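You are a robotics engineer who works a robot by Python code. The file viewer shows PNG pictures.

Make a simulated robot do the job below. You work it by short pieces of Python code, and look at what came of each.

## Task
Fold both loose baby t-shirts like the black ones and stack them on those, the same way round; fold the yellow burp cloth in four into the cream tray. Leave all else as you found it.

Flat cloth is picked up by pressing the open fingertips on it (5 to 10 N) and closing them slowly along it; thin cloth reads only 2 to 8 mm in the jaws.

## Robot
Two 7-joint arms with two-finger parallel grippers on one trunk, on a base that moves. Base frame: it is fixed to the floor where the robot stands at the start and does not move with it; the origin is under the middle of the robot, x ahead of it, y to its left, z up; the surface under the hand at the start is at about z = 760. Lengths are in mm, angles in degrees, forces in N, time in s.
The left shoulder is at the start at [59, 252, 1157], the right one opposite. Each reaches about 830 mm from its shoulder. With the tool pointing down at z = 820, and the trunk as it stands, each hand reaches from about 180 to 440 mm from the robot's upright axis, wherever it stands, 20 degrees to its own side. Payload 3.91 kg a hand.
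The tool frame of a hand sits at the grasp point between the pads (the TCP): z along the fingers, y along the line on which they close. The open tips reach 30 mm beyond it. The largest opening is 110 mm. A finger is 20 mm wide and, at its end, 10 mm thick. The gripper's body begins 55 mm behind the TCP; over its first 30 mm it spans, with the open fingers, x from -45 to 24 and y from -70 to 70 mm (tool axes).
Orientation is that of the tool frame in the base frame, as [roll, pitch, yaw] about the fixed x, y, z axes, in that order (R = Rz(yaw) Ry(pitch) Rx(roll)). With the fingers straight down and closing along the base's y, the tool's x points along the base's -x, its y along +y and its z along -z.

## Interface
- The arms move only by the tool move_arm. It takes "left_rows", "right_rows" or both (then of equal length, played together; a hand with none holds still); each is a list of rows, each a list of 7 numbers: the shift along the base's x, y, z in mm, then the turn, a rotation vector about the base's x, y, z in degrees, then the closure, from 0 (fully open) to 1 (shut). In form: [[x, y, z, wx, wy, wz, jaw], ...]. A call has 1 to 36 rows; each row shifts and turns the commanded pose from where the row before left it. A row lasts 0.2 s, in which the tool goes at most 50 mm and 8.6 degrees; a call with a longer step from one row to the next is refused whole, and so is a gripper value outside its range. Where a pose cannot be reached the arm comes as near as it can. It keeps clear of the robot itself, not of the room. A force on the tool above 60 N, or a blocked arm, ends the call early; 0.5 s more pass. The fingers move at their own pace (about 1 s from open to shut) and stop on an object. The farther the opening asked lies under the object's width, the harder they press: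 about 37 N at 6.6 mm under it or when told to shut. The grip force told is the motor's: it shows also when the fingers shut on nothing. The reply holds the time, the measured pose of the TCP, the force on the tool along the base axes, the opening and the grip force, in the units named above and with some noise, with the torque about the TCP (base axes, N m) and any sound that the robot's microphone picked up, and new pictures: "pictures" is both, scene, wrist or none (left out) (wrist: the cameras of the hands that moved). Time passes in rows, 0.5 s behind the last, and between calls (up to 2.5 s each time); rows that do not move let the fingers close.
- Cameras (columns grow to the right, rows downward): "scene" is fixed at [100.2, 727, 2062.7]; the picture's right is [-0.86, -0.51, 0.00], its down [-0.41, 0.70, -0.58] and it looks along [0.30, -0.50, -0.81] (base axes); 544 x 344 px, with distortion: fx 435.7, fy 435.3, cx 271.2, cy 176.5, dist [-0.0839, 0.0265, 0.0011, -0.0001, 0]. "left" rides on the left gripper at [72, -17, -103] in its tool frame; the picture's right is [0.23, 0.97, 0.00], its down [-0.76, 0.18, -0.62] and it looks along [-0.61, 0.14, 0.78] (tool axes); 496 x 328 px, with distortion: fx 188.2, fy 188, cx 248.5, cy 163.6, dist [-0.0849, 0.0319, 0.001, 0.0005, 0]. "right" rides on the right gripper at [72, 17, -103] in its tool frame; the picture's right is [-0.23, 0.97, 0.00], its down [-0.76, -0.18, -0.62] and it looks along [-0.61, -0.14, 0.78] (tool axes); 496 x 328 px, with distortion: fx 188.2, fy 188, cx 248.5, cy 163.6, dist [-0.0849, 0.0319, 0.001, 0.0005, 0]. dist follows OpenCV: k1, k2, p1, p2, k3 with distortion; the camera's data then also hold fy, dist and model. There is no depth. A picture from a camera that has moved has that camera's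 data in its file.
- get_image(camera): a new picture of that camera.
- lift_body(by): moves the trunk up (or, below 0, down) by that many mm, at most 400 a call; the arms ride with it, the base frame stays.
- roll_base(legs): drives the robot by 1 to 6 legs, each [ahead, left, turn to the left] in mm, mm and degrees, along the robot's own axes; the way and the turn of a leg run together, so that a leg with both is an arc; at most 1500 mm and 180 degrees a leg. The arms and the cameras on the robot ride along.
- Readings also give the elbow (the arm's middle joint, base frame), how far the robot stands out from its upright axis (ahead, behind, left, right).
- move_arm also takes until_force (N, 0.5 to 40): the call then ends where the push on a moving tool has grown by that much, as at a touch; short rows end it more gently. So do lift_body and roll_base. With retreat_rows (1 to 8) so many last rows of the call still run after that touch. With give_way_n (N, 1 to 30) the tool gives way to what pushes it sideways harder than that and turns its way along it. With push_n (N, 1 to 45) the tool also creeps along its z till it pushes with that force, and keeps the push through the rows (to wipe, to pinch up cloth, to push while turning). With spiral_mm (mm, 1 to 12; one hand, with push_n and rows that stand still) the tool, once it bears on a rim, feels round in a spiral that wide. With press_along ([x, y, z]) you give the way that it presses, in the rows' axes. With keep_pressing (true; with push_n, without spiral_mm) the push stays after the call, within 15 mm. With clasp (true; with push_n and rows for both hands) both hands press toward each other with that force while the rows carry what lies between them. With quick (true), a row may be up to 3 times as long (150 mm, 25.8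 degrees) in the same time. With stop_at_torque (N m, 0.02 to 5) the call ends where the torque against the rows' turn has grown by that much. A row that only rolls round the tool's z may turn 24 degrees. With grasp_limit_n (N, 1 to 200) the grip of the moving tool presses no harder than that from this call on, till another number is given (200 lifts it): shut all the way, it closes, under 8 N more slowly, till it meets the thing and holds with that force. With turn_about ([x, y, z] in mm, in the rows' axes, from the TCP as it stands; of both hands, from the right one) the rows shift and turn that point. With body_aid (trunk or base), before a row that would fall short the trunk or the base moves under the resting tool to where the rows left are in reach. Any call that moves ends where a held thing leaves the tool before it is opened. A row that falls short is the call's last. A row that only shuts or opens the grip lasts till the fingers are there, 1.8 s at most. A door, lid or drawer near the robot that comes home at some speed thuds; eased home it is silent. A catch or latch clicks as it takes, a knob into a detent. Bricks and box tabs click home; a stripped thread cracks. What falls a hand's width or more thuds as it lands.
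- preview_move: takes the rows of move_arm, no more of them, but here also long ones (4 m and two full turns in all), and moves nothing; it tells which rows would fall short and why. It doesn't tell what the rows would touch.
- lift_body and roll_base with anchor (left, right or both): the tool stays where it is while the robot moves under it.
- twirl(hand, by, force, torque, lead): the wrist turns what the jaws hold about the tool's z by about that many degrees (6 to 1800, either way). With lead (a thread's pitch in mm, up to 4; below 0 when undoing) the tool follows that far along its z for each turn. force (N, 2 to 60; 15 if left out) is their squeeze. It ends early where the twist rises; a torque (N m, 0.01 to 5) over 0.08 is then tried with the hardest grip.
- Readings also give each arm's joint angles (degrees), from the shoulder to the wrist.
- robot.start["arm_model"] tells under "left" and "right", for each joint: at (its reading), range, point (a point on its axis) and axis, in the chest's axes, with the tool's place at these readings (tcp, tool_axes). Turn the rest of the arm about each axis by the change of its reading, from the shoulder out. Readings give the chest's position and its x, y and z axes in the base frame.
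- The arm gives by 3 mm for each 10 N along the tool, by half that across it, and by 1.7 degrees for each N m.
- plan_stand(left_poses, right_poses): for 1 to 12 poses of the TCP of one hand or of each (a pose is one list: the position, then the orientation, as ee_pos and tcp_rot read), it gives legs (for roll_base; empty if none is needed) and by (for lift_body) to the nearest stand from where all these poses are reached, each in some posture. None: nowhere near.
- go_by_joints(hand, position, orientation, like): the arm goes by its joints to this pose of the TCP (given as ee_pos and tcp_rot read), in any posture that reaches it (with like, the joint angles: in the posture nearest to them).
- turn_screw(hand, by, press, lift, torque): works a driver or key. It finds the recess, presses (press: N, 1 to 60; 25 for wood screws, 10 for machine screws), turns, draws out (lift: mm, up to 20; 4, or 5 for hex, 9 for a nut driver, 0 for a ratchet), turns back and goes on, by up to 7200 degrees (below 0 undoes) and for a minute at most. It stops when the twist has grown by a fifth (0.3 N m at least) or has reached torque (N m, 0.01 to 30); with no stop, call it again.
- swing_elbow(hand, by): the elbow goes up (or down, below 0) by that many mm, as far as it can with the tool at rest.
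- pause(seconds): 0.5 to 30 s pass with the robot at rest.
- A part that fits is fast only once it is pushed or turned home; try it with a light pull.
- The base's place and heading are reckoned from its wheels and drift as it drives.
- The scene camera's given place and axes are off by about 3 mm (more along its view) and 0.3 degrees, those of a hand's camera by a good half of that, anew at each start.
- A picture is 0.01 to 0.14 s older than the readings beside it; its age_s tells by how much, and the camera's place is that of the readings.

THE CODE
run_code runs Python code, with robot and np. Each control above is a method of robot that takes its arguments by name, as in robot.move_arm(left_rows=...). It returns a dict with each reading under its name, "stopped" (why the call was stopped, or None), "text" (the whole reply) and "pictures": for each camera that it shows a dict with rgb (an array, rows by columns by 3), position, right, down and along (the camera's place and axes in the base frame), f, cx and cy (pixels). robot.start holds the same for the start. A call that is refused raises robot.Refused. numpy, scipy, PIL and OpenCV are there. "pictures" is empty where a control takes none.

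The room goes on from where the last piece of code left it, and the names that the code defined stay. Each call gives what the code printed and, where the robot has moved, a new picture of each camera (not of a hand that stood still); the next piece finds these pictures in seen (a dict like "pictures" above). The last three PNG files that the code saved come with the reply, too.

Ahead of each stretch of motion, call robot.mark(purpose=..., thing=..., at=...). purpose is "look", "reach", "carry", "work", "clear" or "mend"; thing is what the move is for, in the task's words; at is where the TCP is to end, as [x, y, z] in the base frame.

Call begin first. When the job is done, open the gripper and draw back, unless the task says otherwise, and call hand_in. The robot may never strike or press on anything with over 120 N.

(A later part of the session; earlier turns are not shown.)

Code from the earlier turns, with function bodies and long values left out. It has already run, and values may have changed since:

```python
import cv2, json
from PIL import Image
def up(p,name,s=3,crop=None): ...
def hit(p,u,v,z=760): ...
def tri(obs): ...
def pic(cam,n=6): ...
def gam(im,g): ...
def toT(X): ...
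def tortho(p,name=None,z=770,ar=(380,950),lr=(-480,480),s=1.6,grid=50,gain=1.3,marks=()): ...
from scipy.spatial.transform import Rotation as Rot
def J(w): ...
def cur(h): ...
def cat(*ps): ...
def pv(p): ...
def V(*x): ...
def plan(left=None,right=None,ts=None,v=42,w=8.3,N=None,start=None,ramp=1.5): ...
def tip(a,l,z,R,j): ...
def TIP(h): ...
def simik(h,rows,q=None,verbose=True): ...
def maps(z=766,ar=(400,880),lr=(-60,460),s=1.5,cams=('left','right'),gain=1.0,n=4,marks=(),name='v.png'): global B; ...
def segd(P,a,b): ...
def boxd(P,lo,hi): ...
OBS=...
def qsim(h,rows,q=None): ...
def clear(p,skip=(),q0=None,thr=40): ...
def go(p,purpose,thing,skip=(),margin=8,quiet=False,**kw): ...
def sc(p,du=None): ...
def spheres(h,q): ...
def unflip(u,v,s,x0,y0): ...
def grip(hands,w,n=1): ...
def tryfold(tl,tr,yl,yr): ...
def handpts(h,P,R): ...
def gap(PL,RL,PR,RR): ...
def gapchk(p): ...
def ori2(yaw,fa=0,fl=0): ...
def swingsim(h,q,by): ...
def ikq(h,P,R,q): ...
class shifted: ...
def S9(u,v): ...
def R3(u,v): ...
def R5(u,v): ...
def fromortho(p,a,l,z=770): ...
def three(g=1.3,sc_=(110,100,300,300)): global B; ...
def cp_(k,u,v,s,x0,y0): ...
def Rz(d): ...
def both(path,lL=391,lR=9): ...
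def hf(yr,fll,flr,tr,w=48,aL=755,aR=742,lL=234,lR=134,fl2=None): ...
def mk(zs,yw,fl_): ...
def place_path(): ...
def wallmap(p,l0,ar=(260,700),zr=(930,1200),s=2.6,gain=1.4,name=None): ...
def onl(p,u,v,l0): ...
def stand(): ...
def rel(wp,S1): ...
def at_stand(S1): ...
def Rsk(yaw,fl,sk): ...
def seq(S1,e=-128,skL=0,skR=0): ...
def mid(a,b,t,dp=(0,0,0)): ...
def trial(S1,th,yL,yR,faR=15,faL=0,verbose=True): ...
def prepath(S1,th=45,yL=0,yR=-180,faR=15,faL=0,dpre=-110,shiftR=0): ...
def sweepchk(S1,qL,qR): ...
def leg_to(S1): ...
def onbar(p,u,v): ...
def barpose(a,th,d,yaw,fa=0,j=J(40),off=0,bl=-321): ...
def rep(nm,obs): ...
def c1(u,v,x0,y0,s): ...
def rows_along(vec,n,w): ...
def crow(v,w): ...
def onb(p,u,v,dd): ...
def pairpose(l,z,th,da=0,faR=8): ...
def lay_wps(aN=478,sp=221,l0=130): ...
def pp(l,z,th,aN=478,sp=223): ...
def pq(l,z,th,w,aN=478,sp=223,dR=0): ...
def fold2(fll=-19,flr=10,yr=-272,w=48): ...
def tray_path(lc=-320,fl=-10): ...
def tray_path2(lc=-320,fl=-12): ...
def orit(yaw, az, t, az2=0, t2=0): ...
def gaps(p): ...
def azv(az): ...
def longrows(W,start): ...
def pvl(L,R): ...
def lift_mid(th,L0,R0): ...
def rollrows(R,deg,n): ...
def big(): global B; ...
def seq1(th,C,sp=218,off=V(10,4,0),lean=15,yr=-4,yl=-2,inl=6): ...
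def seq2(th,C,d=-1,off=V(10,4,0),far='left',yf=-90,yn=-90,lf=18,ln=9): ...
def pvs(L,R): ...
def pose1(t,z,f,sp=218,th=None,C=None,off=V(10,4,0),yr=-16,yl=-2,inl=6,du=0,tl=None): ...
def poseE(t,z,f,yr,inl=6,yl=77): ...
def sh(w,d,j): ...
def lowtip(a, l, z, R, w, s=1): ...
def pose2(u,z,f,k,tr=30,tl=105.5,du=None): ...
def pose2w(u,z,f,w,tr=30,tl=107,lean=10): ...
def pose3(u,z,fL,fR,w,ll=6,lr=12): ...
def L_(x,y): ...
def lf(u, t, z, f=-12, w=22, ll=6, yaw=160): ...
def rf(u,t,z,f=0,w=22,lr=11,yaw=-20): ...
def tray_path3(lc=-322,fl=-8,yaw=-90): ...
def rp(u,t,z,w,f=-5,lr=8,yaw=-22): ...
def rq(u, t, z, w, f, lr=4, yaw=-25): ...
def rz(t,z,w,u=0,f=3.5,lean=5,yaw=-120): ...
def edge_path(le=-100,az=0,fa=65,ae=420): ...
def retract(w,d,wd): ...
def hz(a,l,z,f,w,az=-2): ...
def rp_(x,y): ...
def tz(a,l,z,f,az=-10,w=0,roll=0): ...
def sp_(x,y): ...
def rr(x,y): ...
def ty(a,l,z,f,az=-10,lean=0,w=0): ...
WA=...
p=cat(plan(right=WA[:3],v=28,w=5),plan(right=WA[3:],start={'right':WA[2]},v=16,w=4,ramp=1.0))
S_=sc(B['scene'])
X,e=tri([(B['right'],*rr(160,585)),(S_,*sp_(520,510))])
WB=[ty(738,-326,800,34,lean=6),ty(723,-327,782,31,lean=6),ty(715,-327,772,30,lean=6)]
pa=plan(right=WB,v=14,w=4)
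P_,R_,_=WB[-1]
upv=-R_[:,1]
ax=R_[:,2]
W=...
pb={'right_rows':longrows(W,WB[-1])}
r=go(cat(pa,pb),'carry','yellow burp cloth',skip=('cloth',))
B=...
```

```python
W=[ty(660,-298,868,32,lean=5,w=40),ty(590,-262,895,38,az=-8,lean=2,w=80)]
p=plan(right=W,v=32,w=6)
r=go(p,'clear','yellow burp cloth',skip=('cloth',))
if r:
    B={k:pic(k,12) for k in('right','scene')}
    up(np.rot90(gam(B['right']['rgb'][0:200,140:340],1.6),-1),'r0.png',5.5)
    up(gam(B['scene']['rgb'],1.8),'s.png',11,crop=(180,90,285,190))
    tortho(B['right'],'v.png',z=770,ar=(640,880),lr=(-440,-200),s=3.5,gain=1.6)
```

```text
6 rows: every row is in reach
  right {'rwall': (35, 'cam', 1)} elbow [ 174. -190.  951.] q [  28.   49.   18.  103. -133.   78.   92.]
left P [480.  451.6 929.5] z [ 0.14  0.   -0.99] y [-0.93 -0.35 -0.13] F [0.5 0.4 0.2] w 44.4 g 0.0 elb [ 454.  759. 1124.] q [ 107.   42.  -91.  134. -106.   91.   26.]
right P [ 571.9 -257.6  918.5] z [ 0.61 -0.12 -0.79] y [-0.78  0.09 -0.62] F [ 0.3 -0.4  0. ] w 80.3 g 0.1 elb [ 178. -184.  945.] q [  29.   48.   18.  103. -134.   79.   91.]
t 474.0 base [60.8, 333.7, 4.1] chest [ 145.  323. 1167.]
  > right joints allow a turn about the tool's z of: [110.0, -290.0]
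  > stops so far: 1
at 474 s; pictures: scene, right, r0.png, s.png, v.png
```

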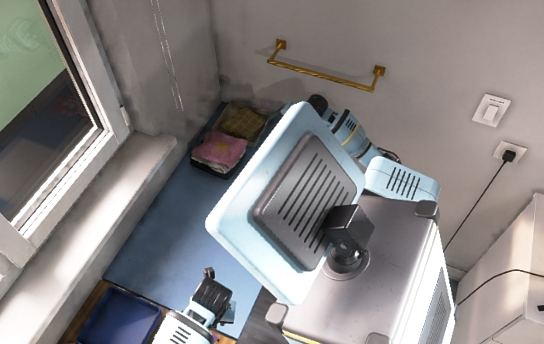

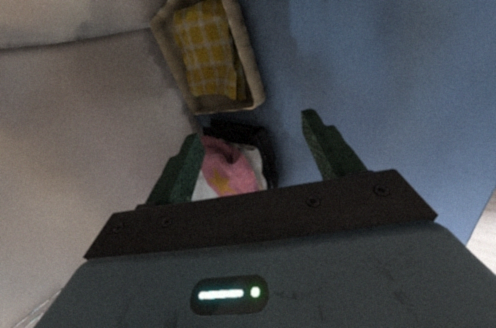

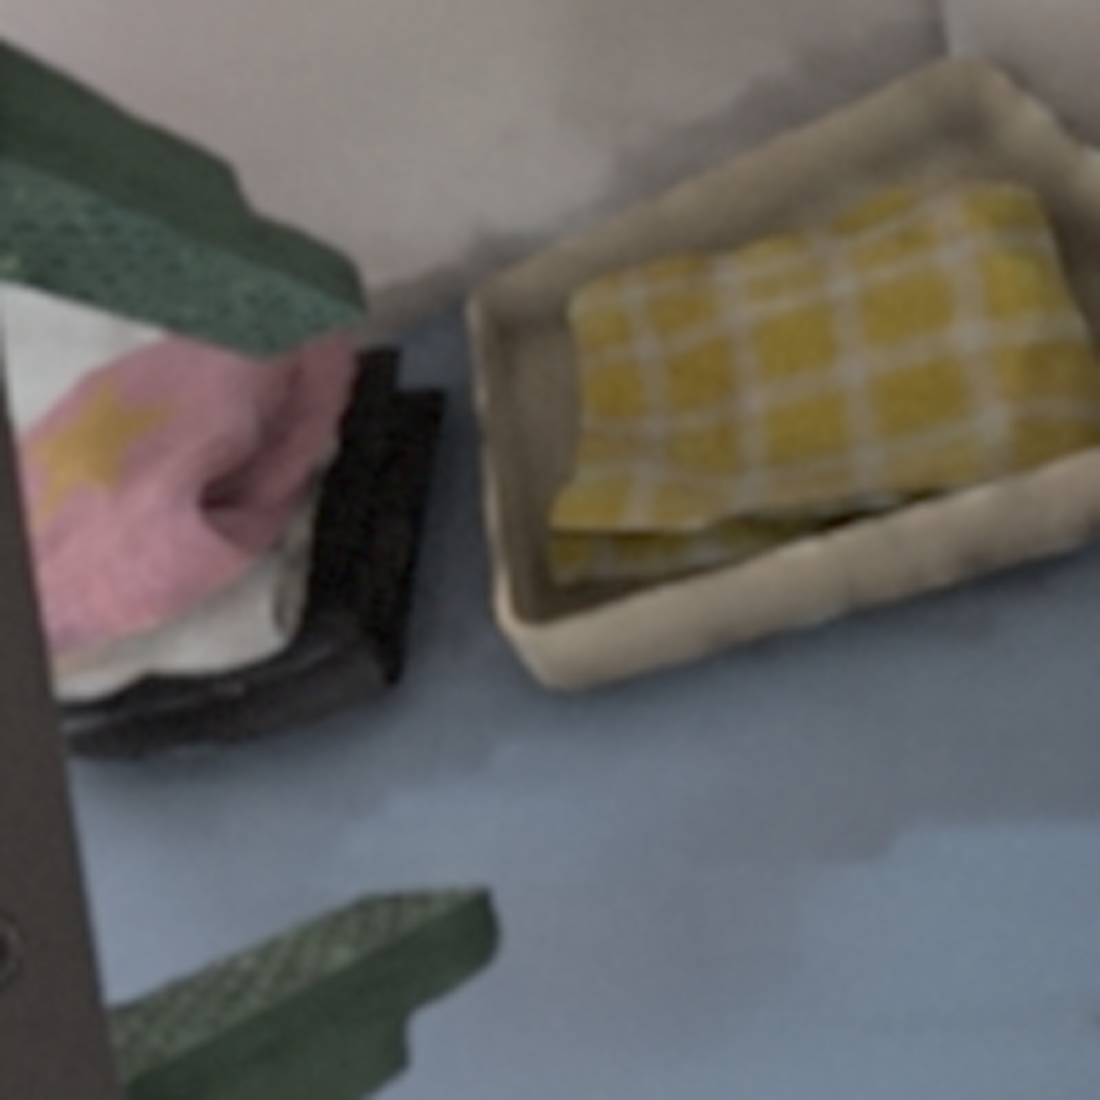

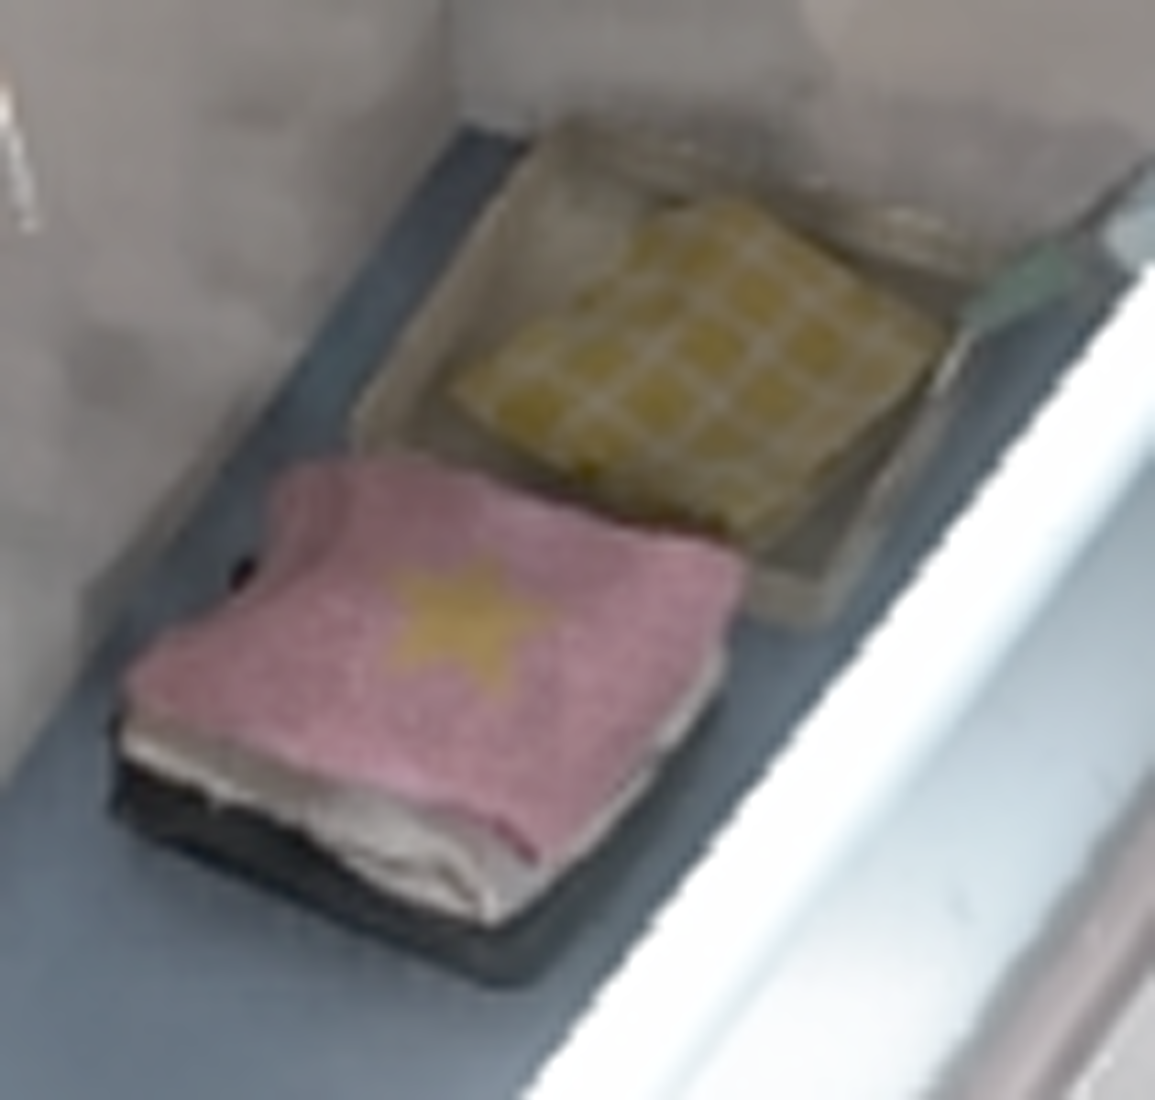

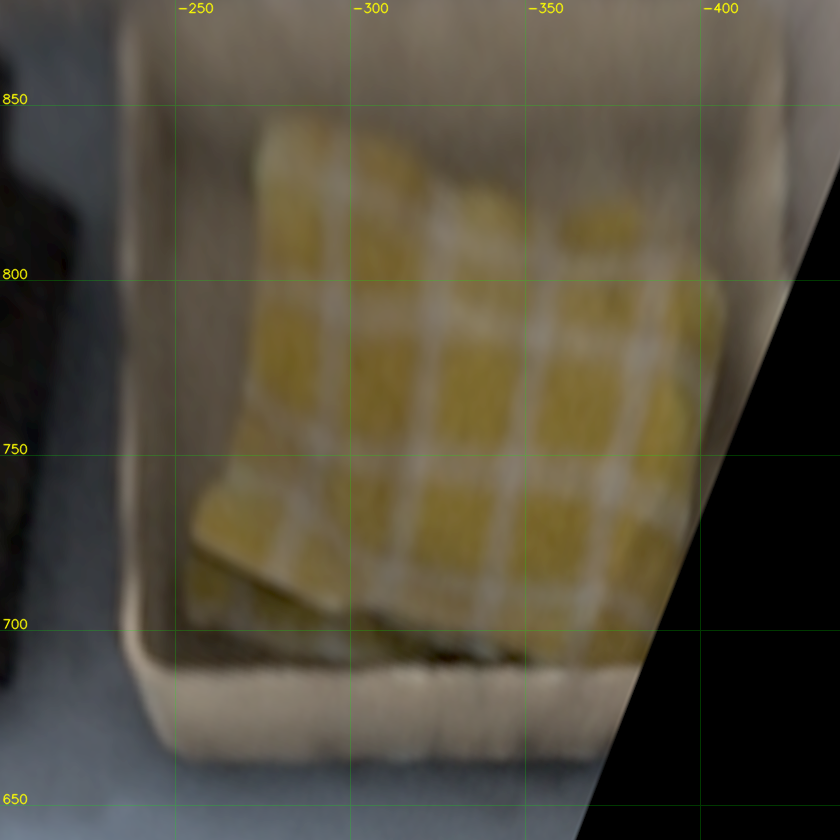

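```python
S_=sc(B['scene'])
def s2(x,y): return (180+x/11,90+y/11)
def r2(x,y): return (140+y/5.5,199-x/5.5)
for nm,a,b in[('far-left',(455,385),(575,290)),('near-left top',(742,535),(552,520)),('loop far',(735,200),(1032,192))]:
    X,e=tri([(S_,*s2(*a)),(B['right'],*r2(*b))]); print(nm,toT(X).round(),e)
print('closed corner',toT(hit(S_,*s2(950,335),775)).round())
now=pic('scene',10)['rgb']; st=robot.start['pictures']['scene']['rgb']
Image.fromarray(np.vstack([cv2.resize(gam(x,1.3),None,fx=2.2,fy=2.2,interpolation=cv2.INTER_CUBIC) for x in(st,now)])).save('s.png')
tortho(S_,'v.png',z=775,ar=(640,900),lr=(-450,-20),s=3,gain=1.8)
B['left']=pic('left',3); up(gam(B['left']['rgb'],1.1),'l.png',2)
```

```text
far-left [ 829. -284.  785.] [6.8, 6.8]
near-left top [ 707. -262.  790.] [1.0, 1.0]
loop far [ 777. -406.  786.] [6.2, 6.2]
closed corner [ 684. -391.  775.]
at 474 s; pictures: s.png, v.png, l.png
```

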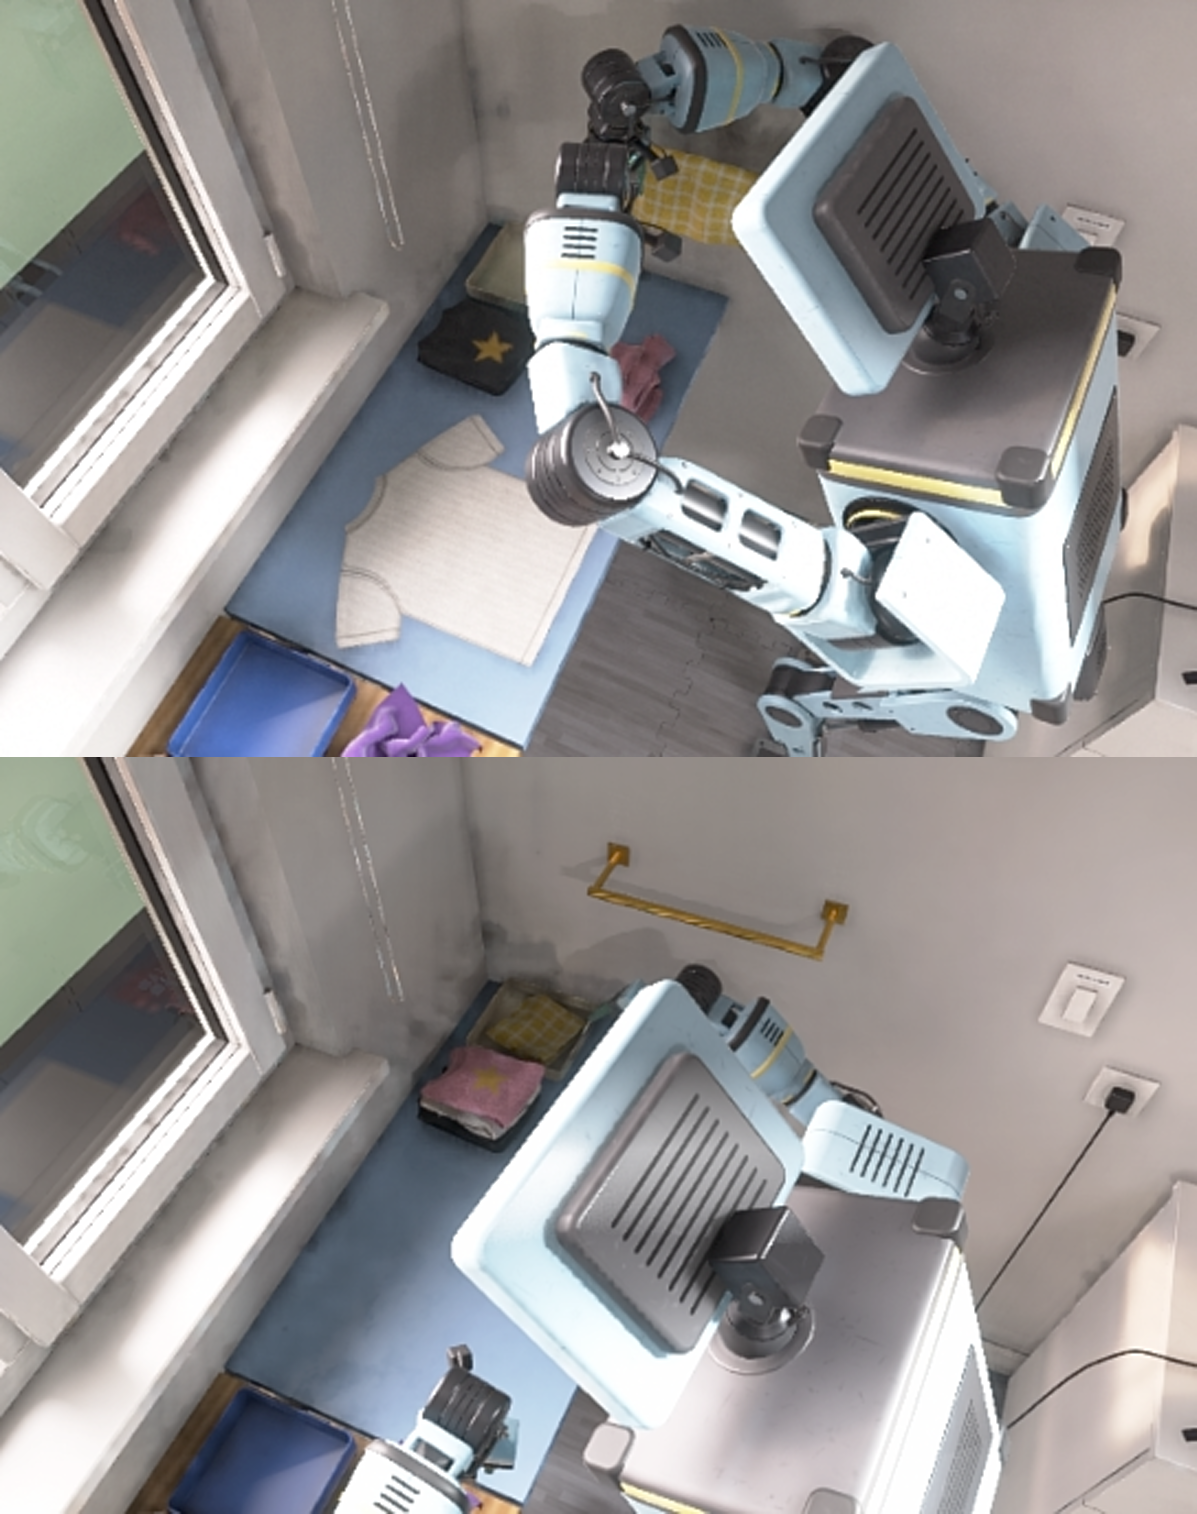

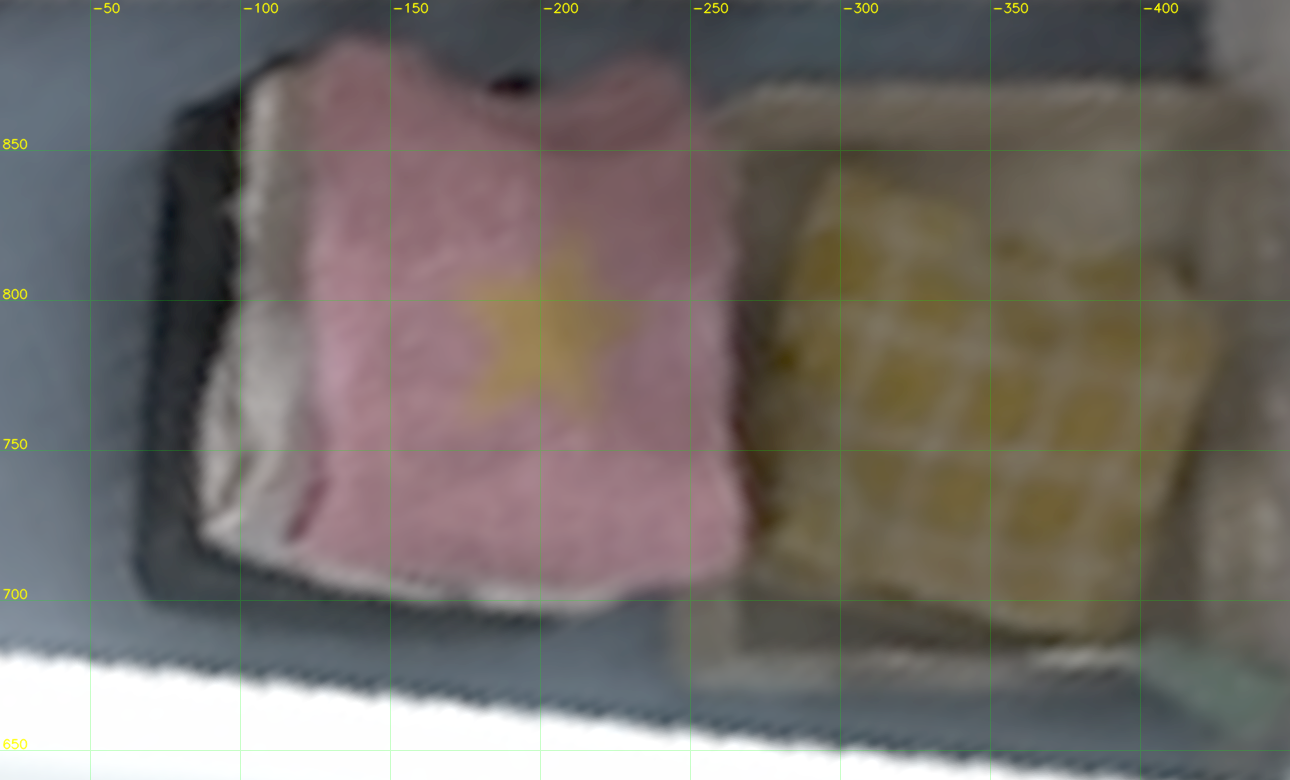

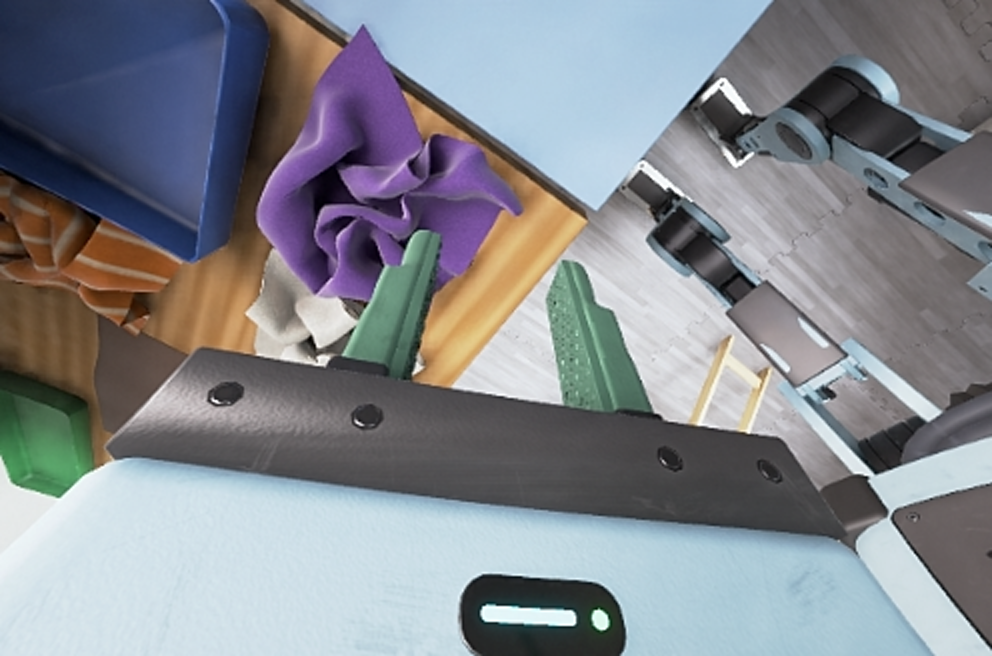

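```python
cl=cur('left')
p=plan(right=[ty(515,-205,915,40,az=-8,w=110)],left=[(cl[0],cl[1],0.)],v=32,w=6)
p={'right_rows':p['right_rows'],'left_rows':p['left_rows']}
r=go(p,'clear','yellow burp cloth',skip=('cloth',))
B={k:pic(k,8) for k in('scene',)}
up(gam(B['scene']['rgb'],1.8),'s.png',9,crop=(180,85,300,190))
```

```text
5 rows: every row is in reach
  right {} elbow [ 112. -163.  923.] q [  13.   42.   33.  125. -132.   85.   97.]
  left {} elbow [ 454.  759. 1124.] q [ 107.   42.  -91.  134. -106.   91.   26.]
left P [480.2 451.5 929.5] z [ 0.14  0.   -0.99] y [-0.93 -0.35 -0.13] F [0.5 0.7 0.1] w 109.5 g 0.1 elb [ 454.  760. 1124.] q [ 107.   42.  -91.  134. -106.   91.   26.]
right P [ 496.2 -203.   938.1] z [ 0.64 -0.09 -0.77] y [-0.76  0.11 -0.64] F [ 0.5 -0.3 -0.1] w 109.9 g 0.1 elb [ 114. -162.  922.] q [  14.   42.   33.  125. -132.   85.   97.]
t 475.4 base [60.8, 333.7, 4.1] chest [ 145.  323. 1167.]
  > left joints allow a turn about the tool's z of: [200.0, -150.0]
  > right joints allow a turn about the tool's z of: [120.0, -300.0]
  > stops so far: 1
at 475 s; pictures: scene, right, left, s.png
```

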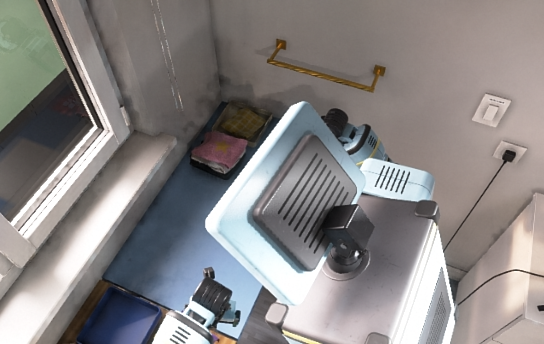

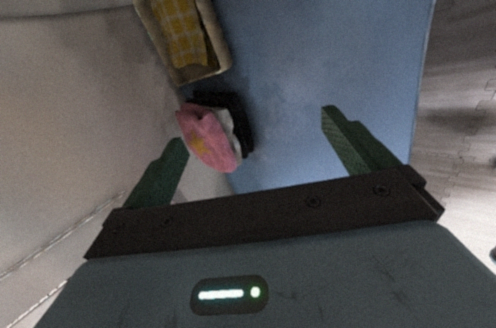

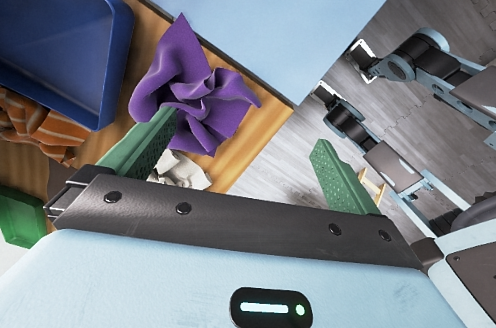

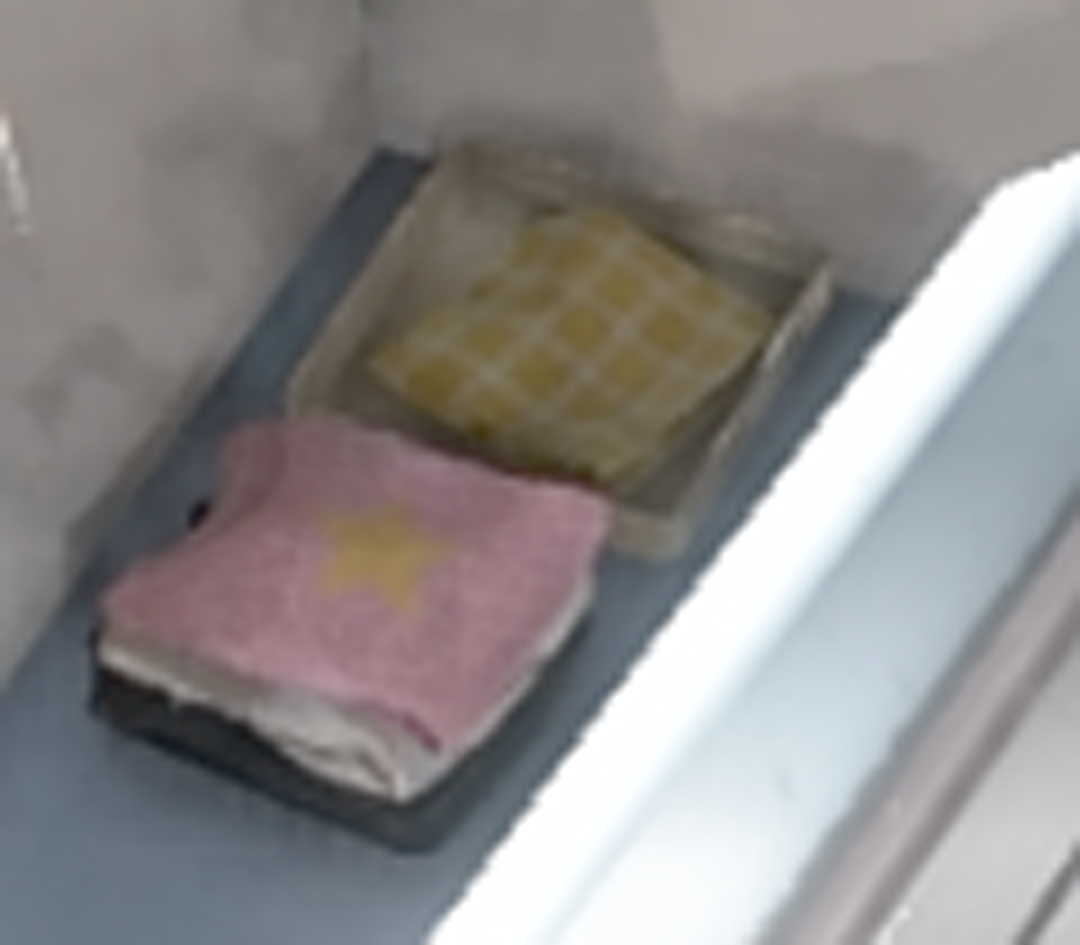

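Request:
hand_in()

```text
Handed in.
```

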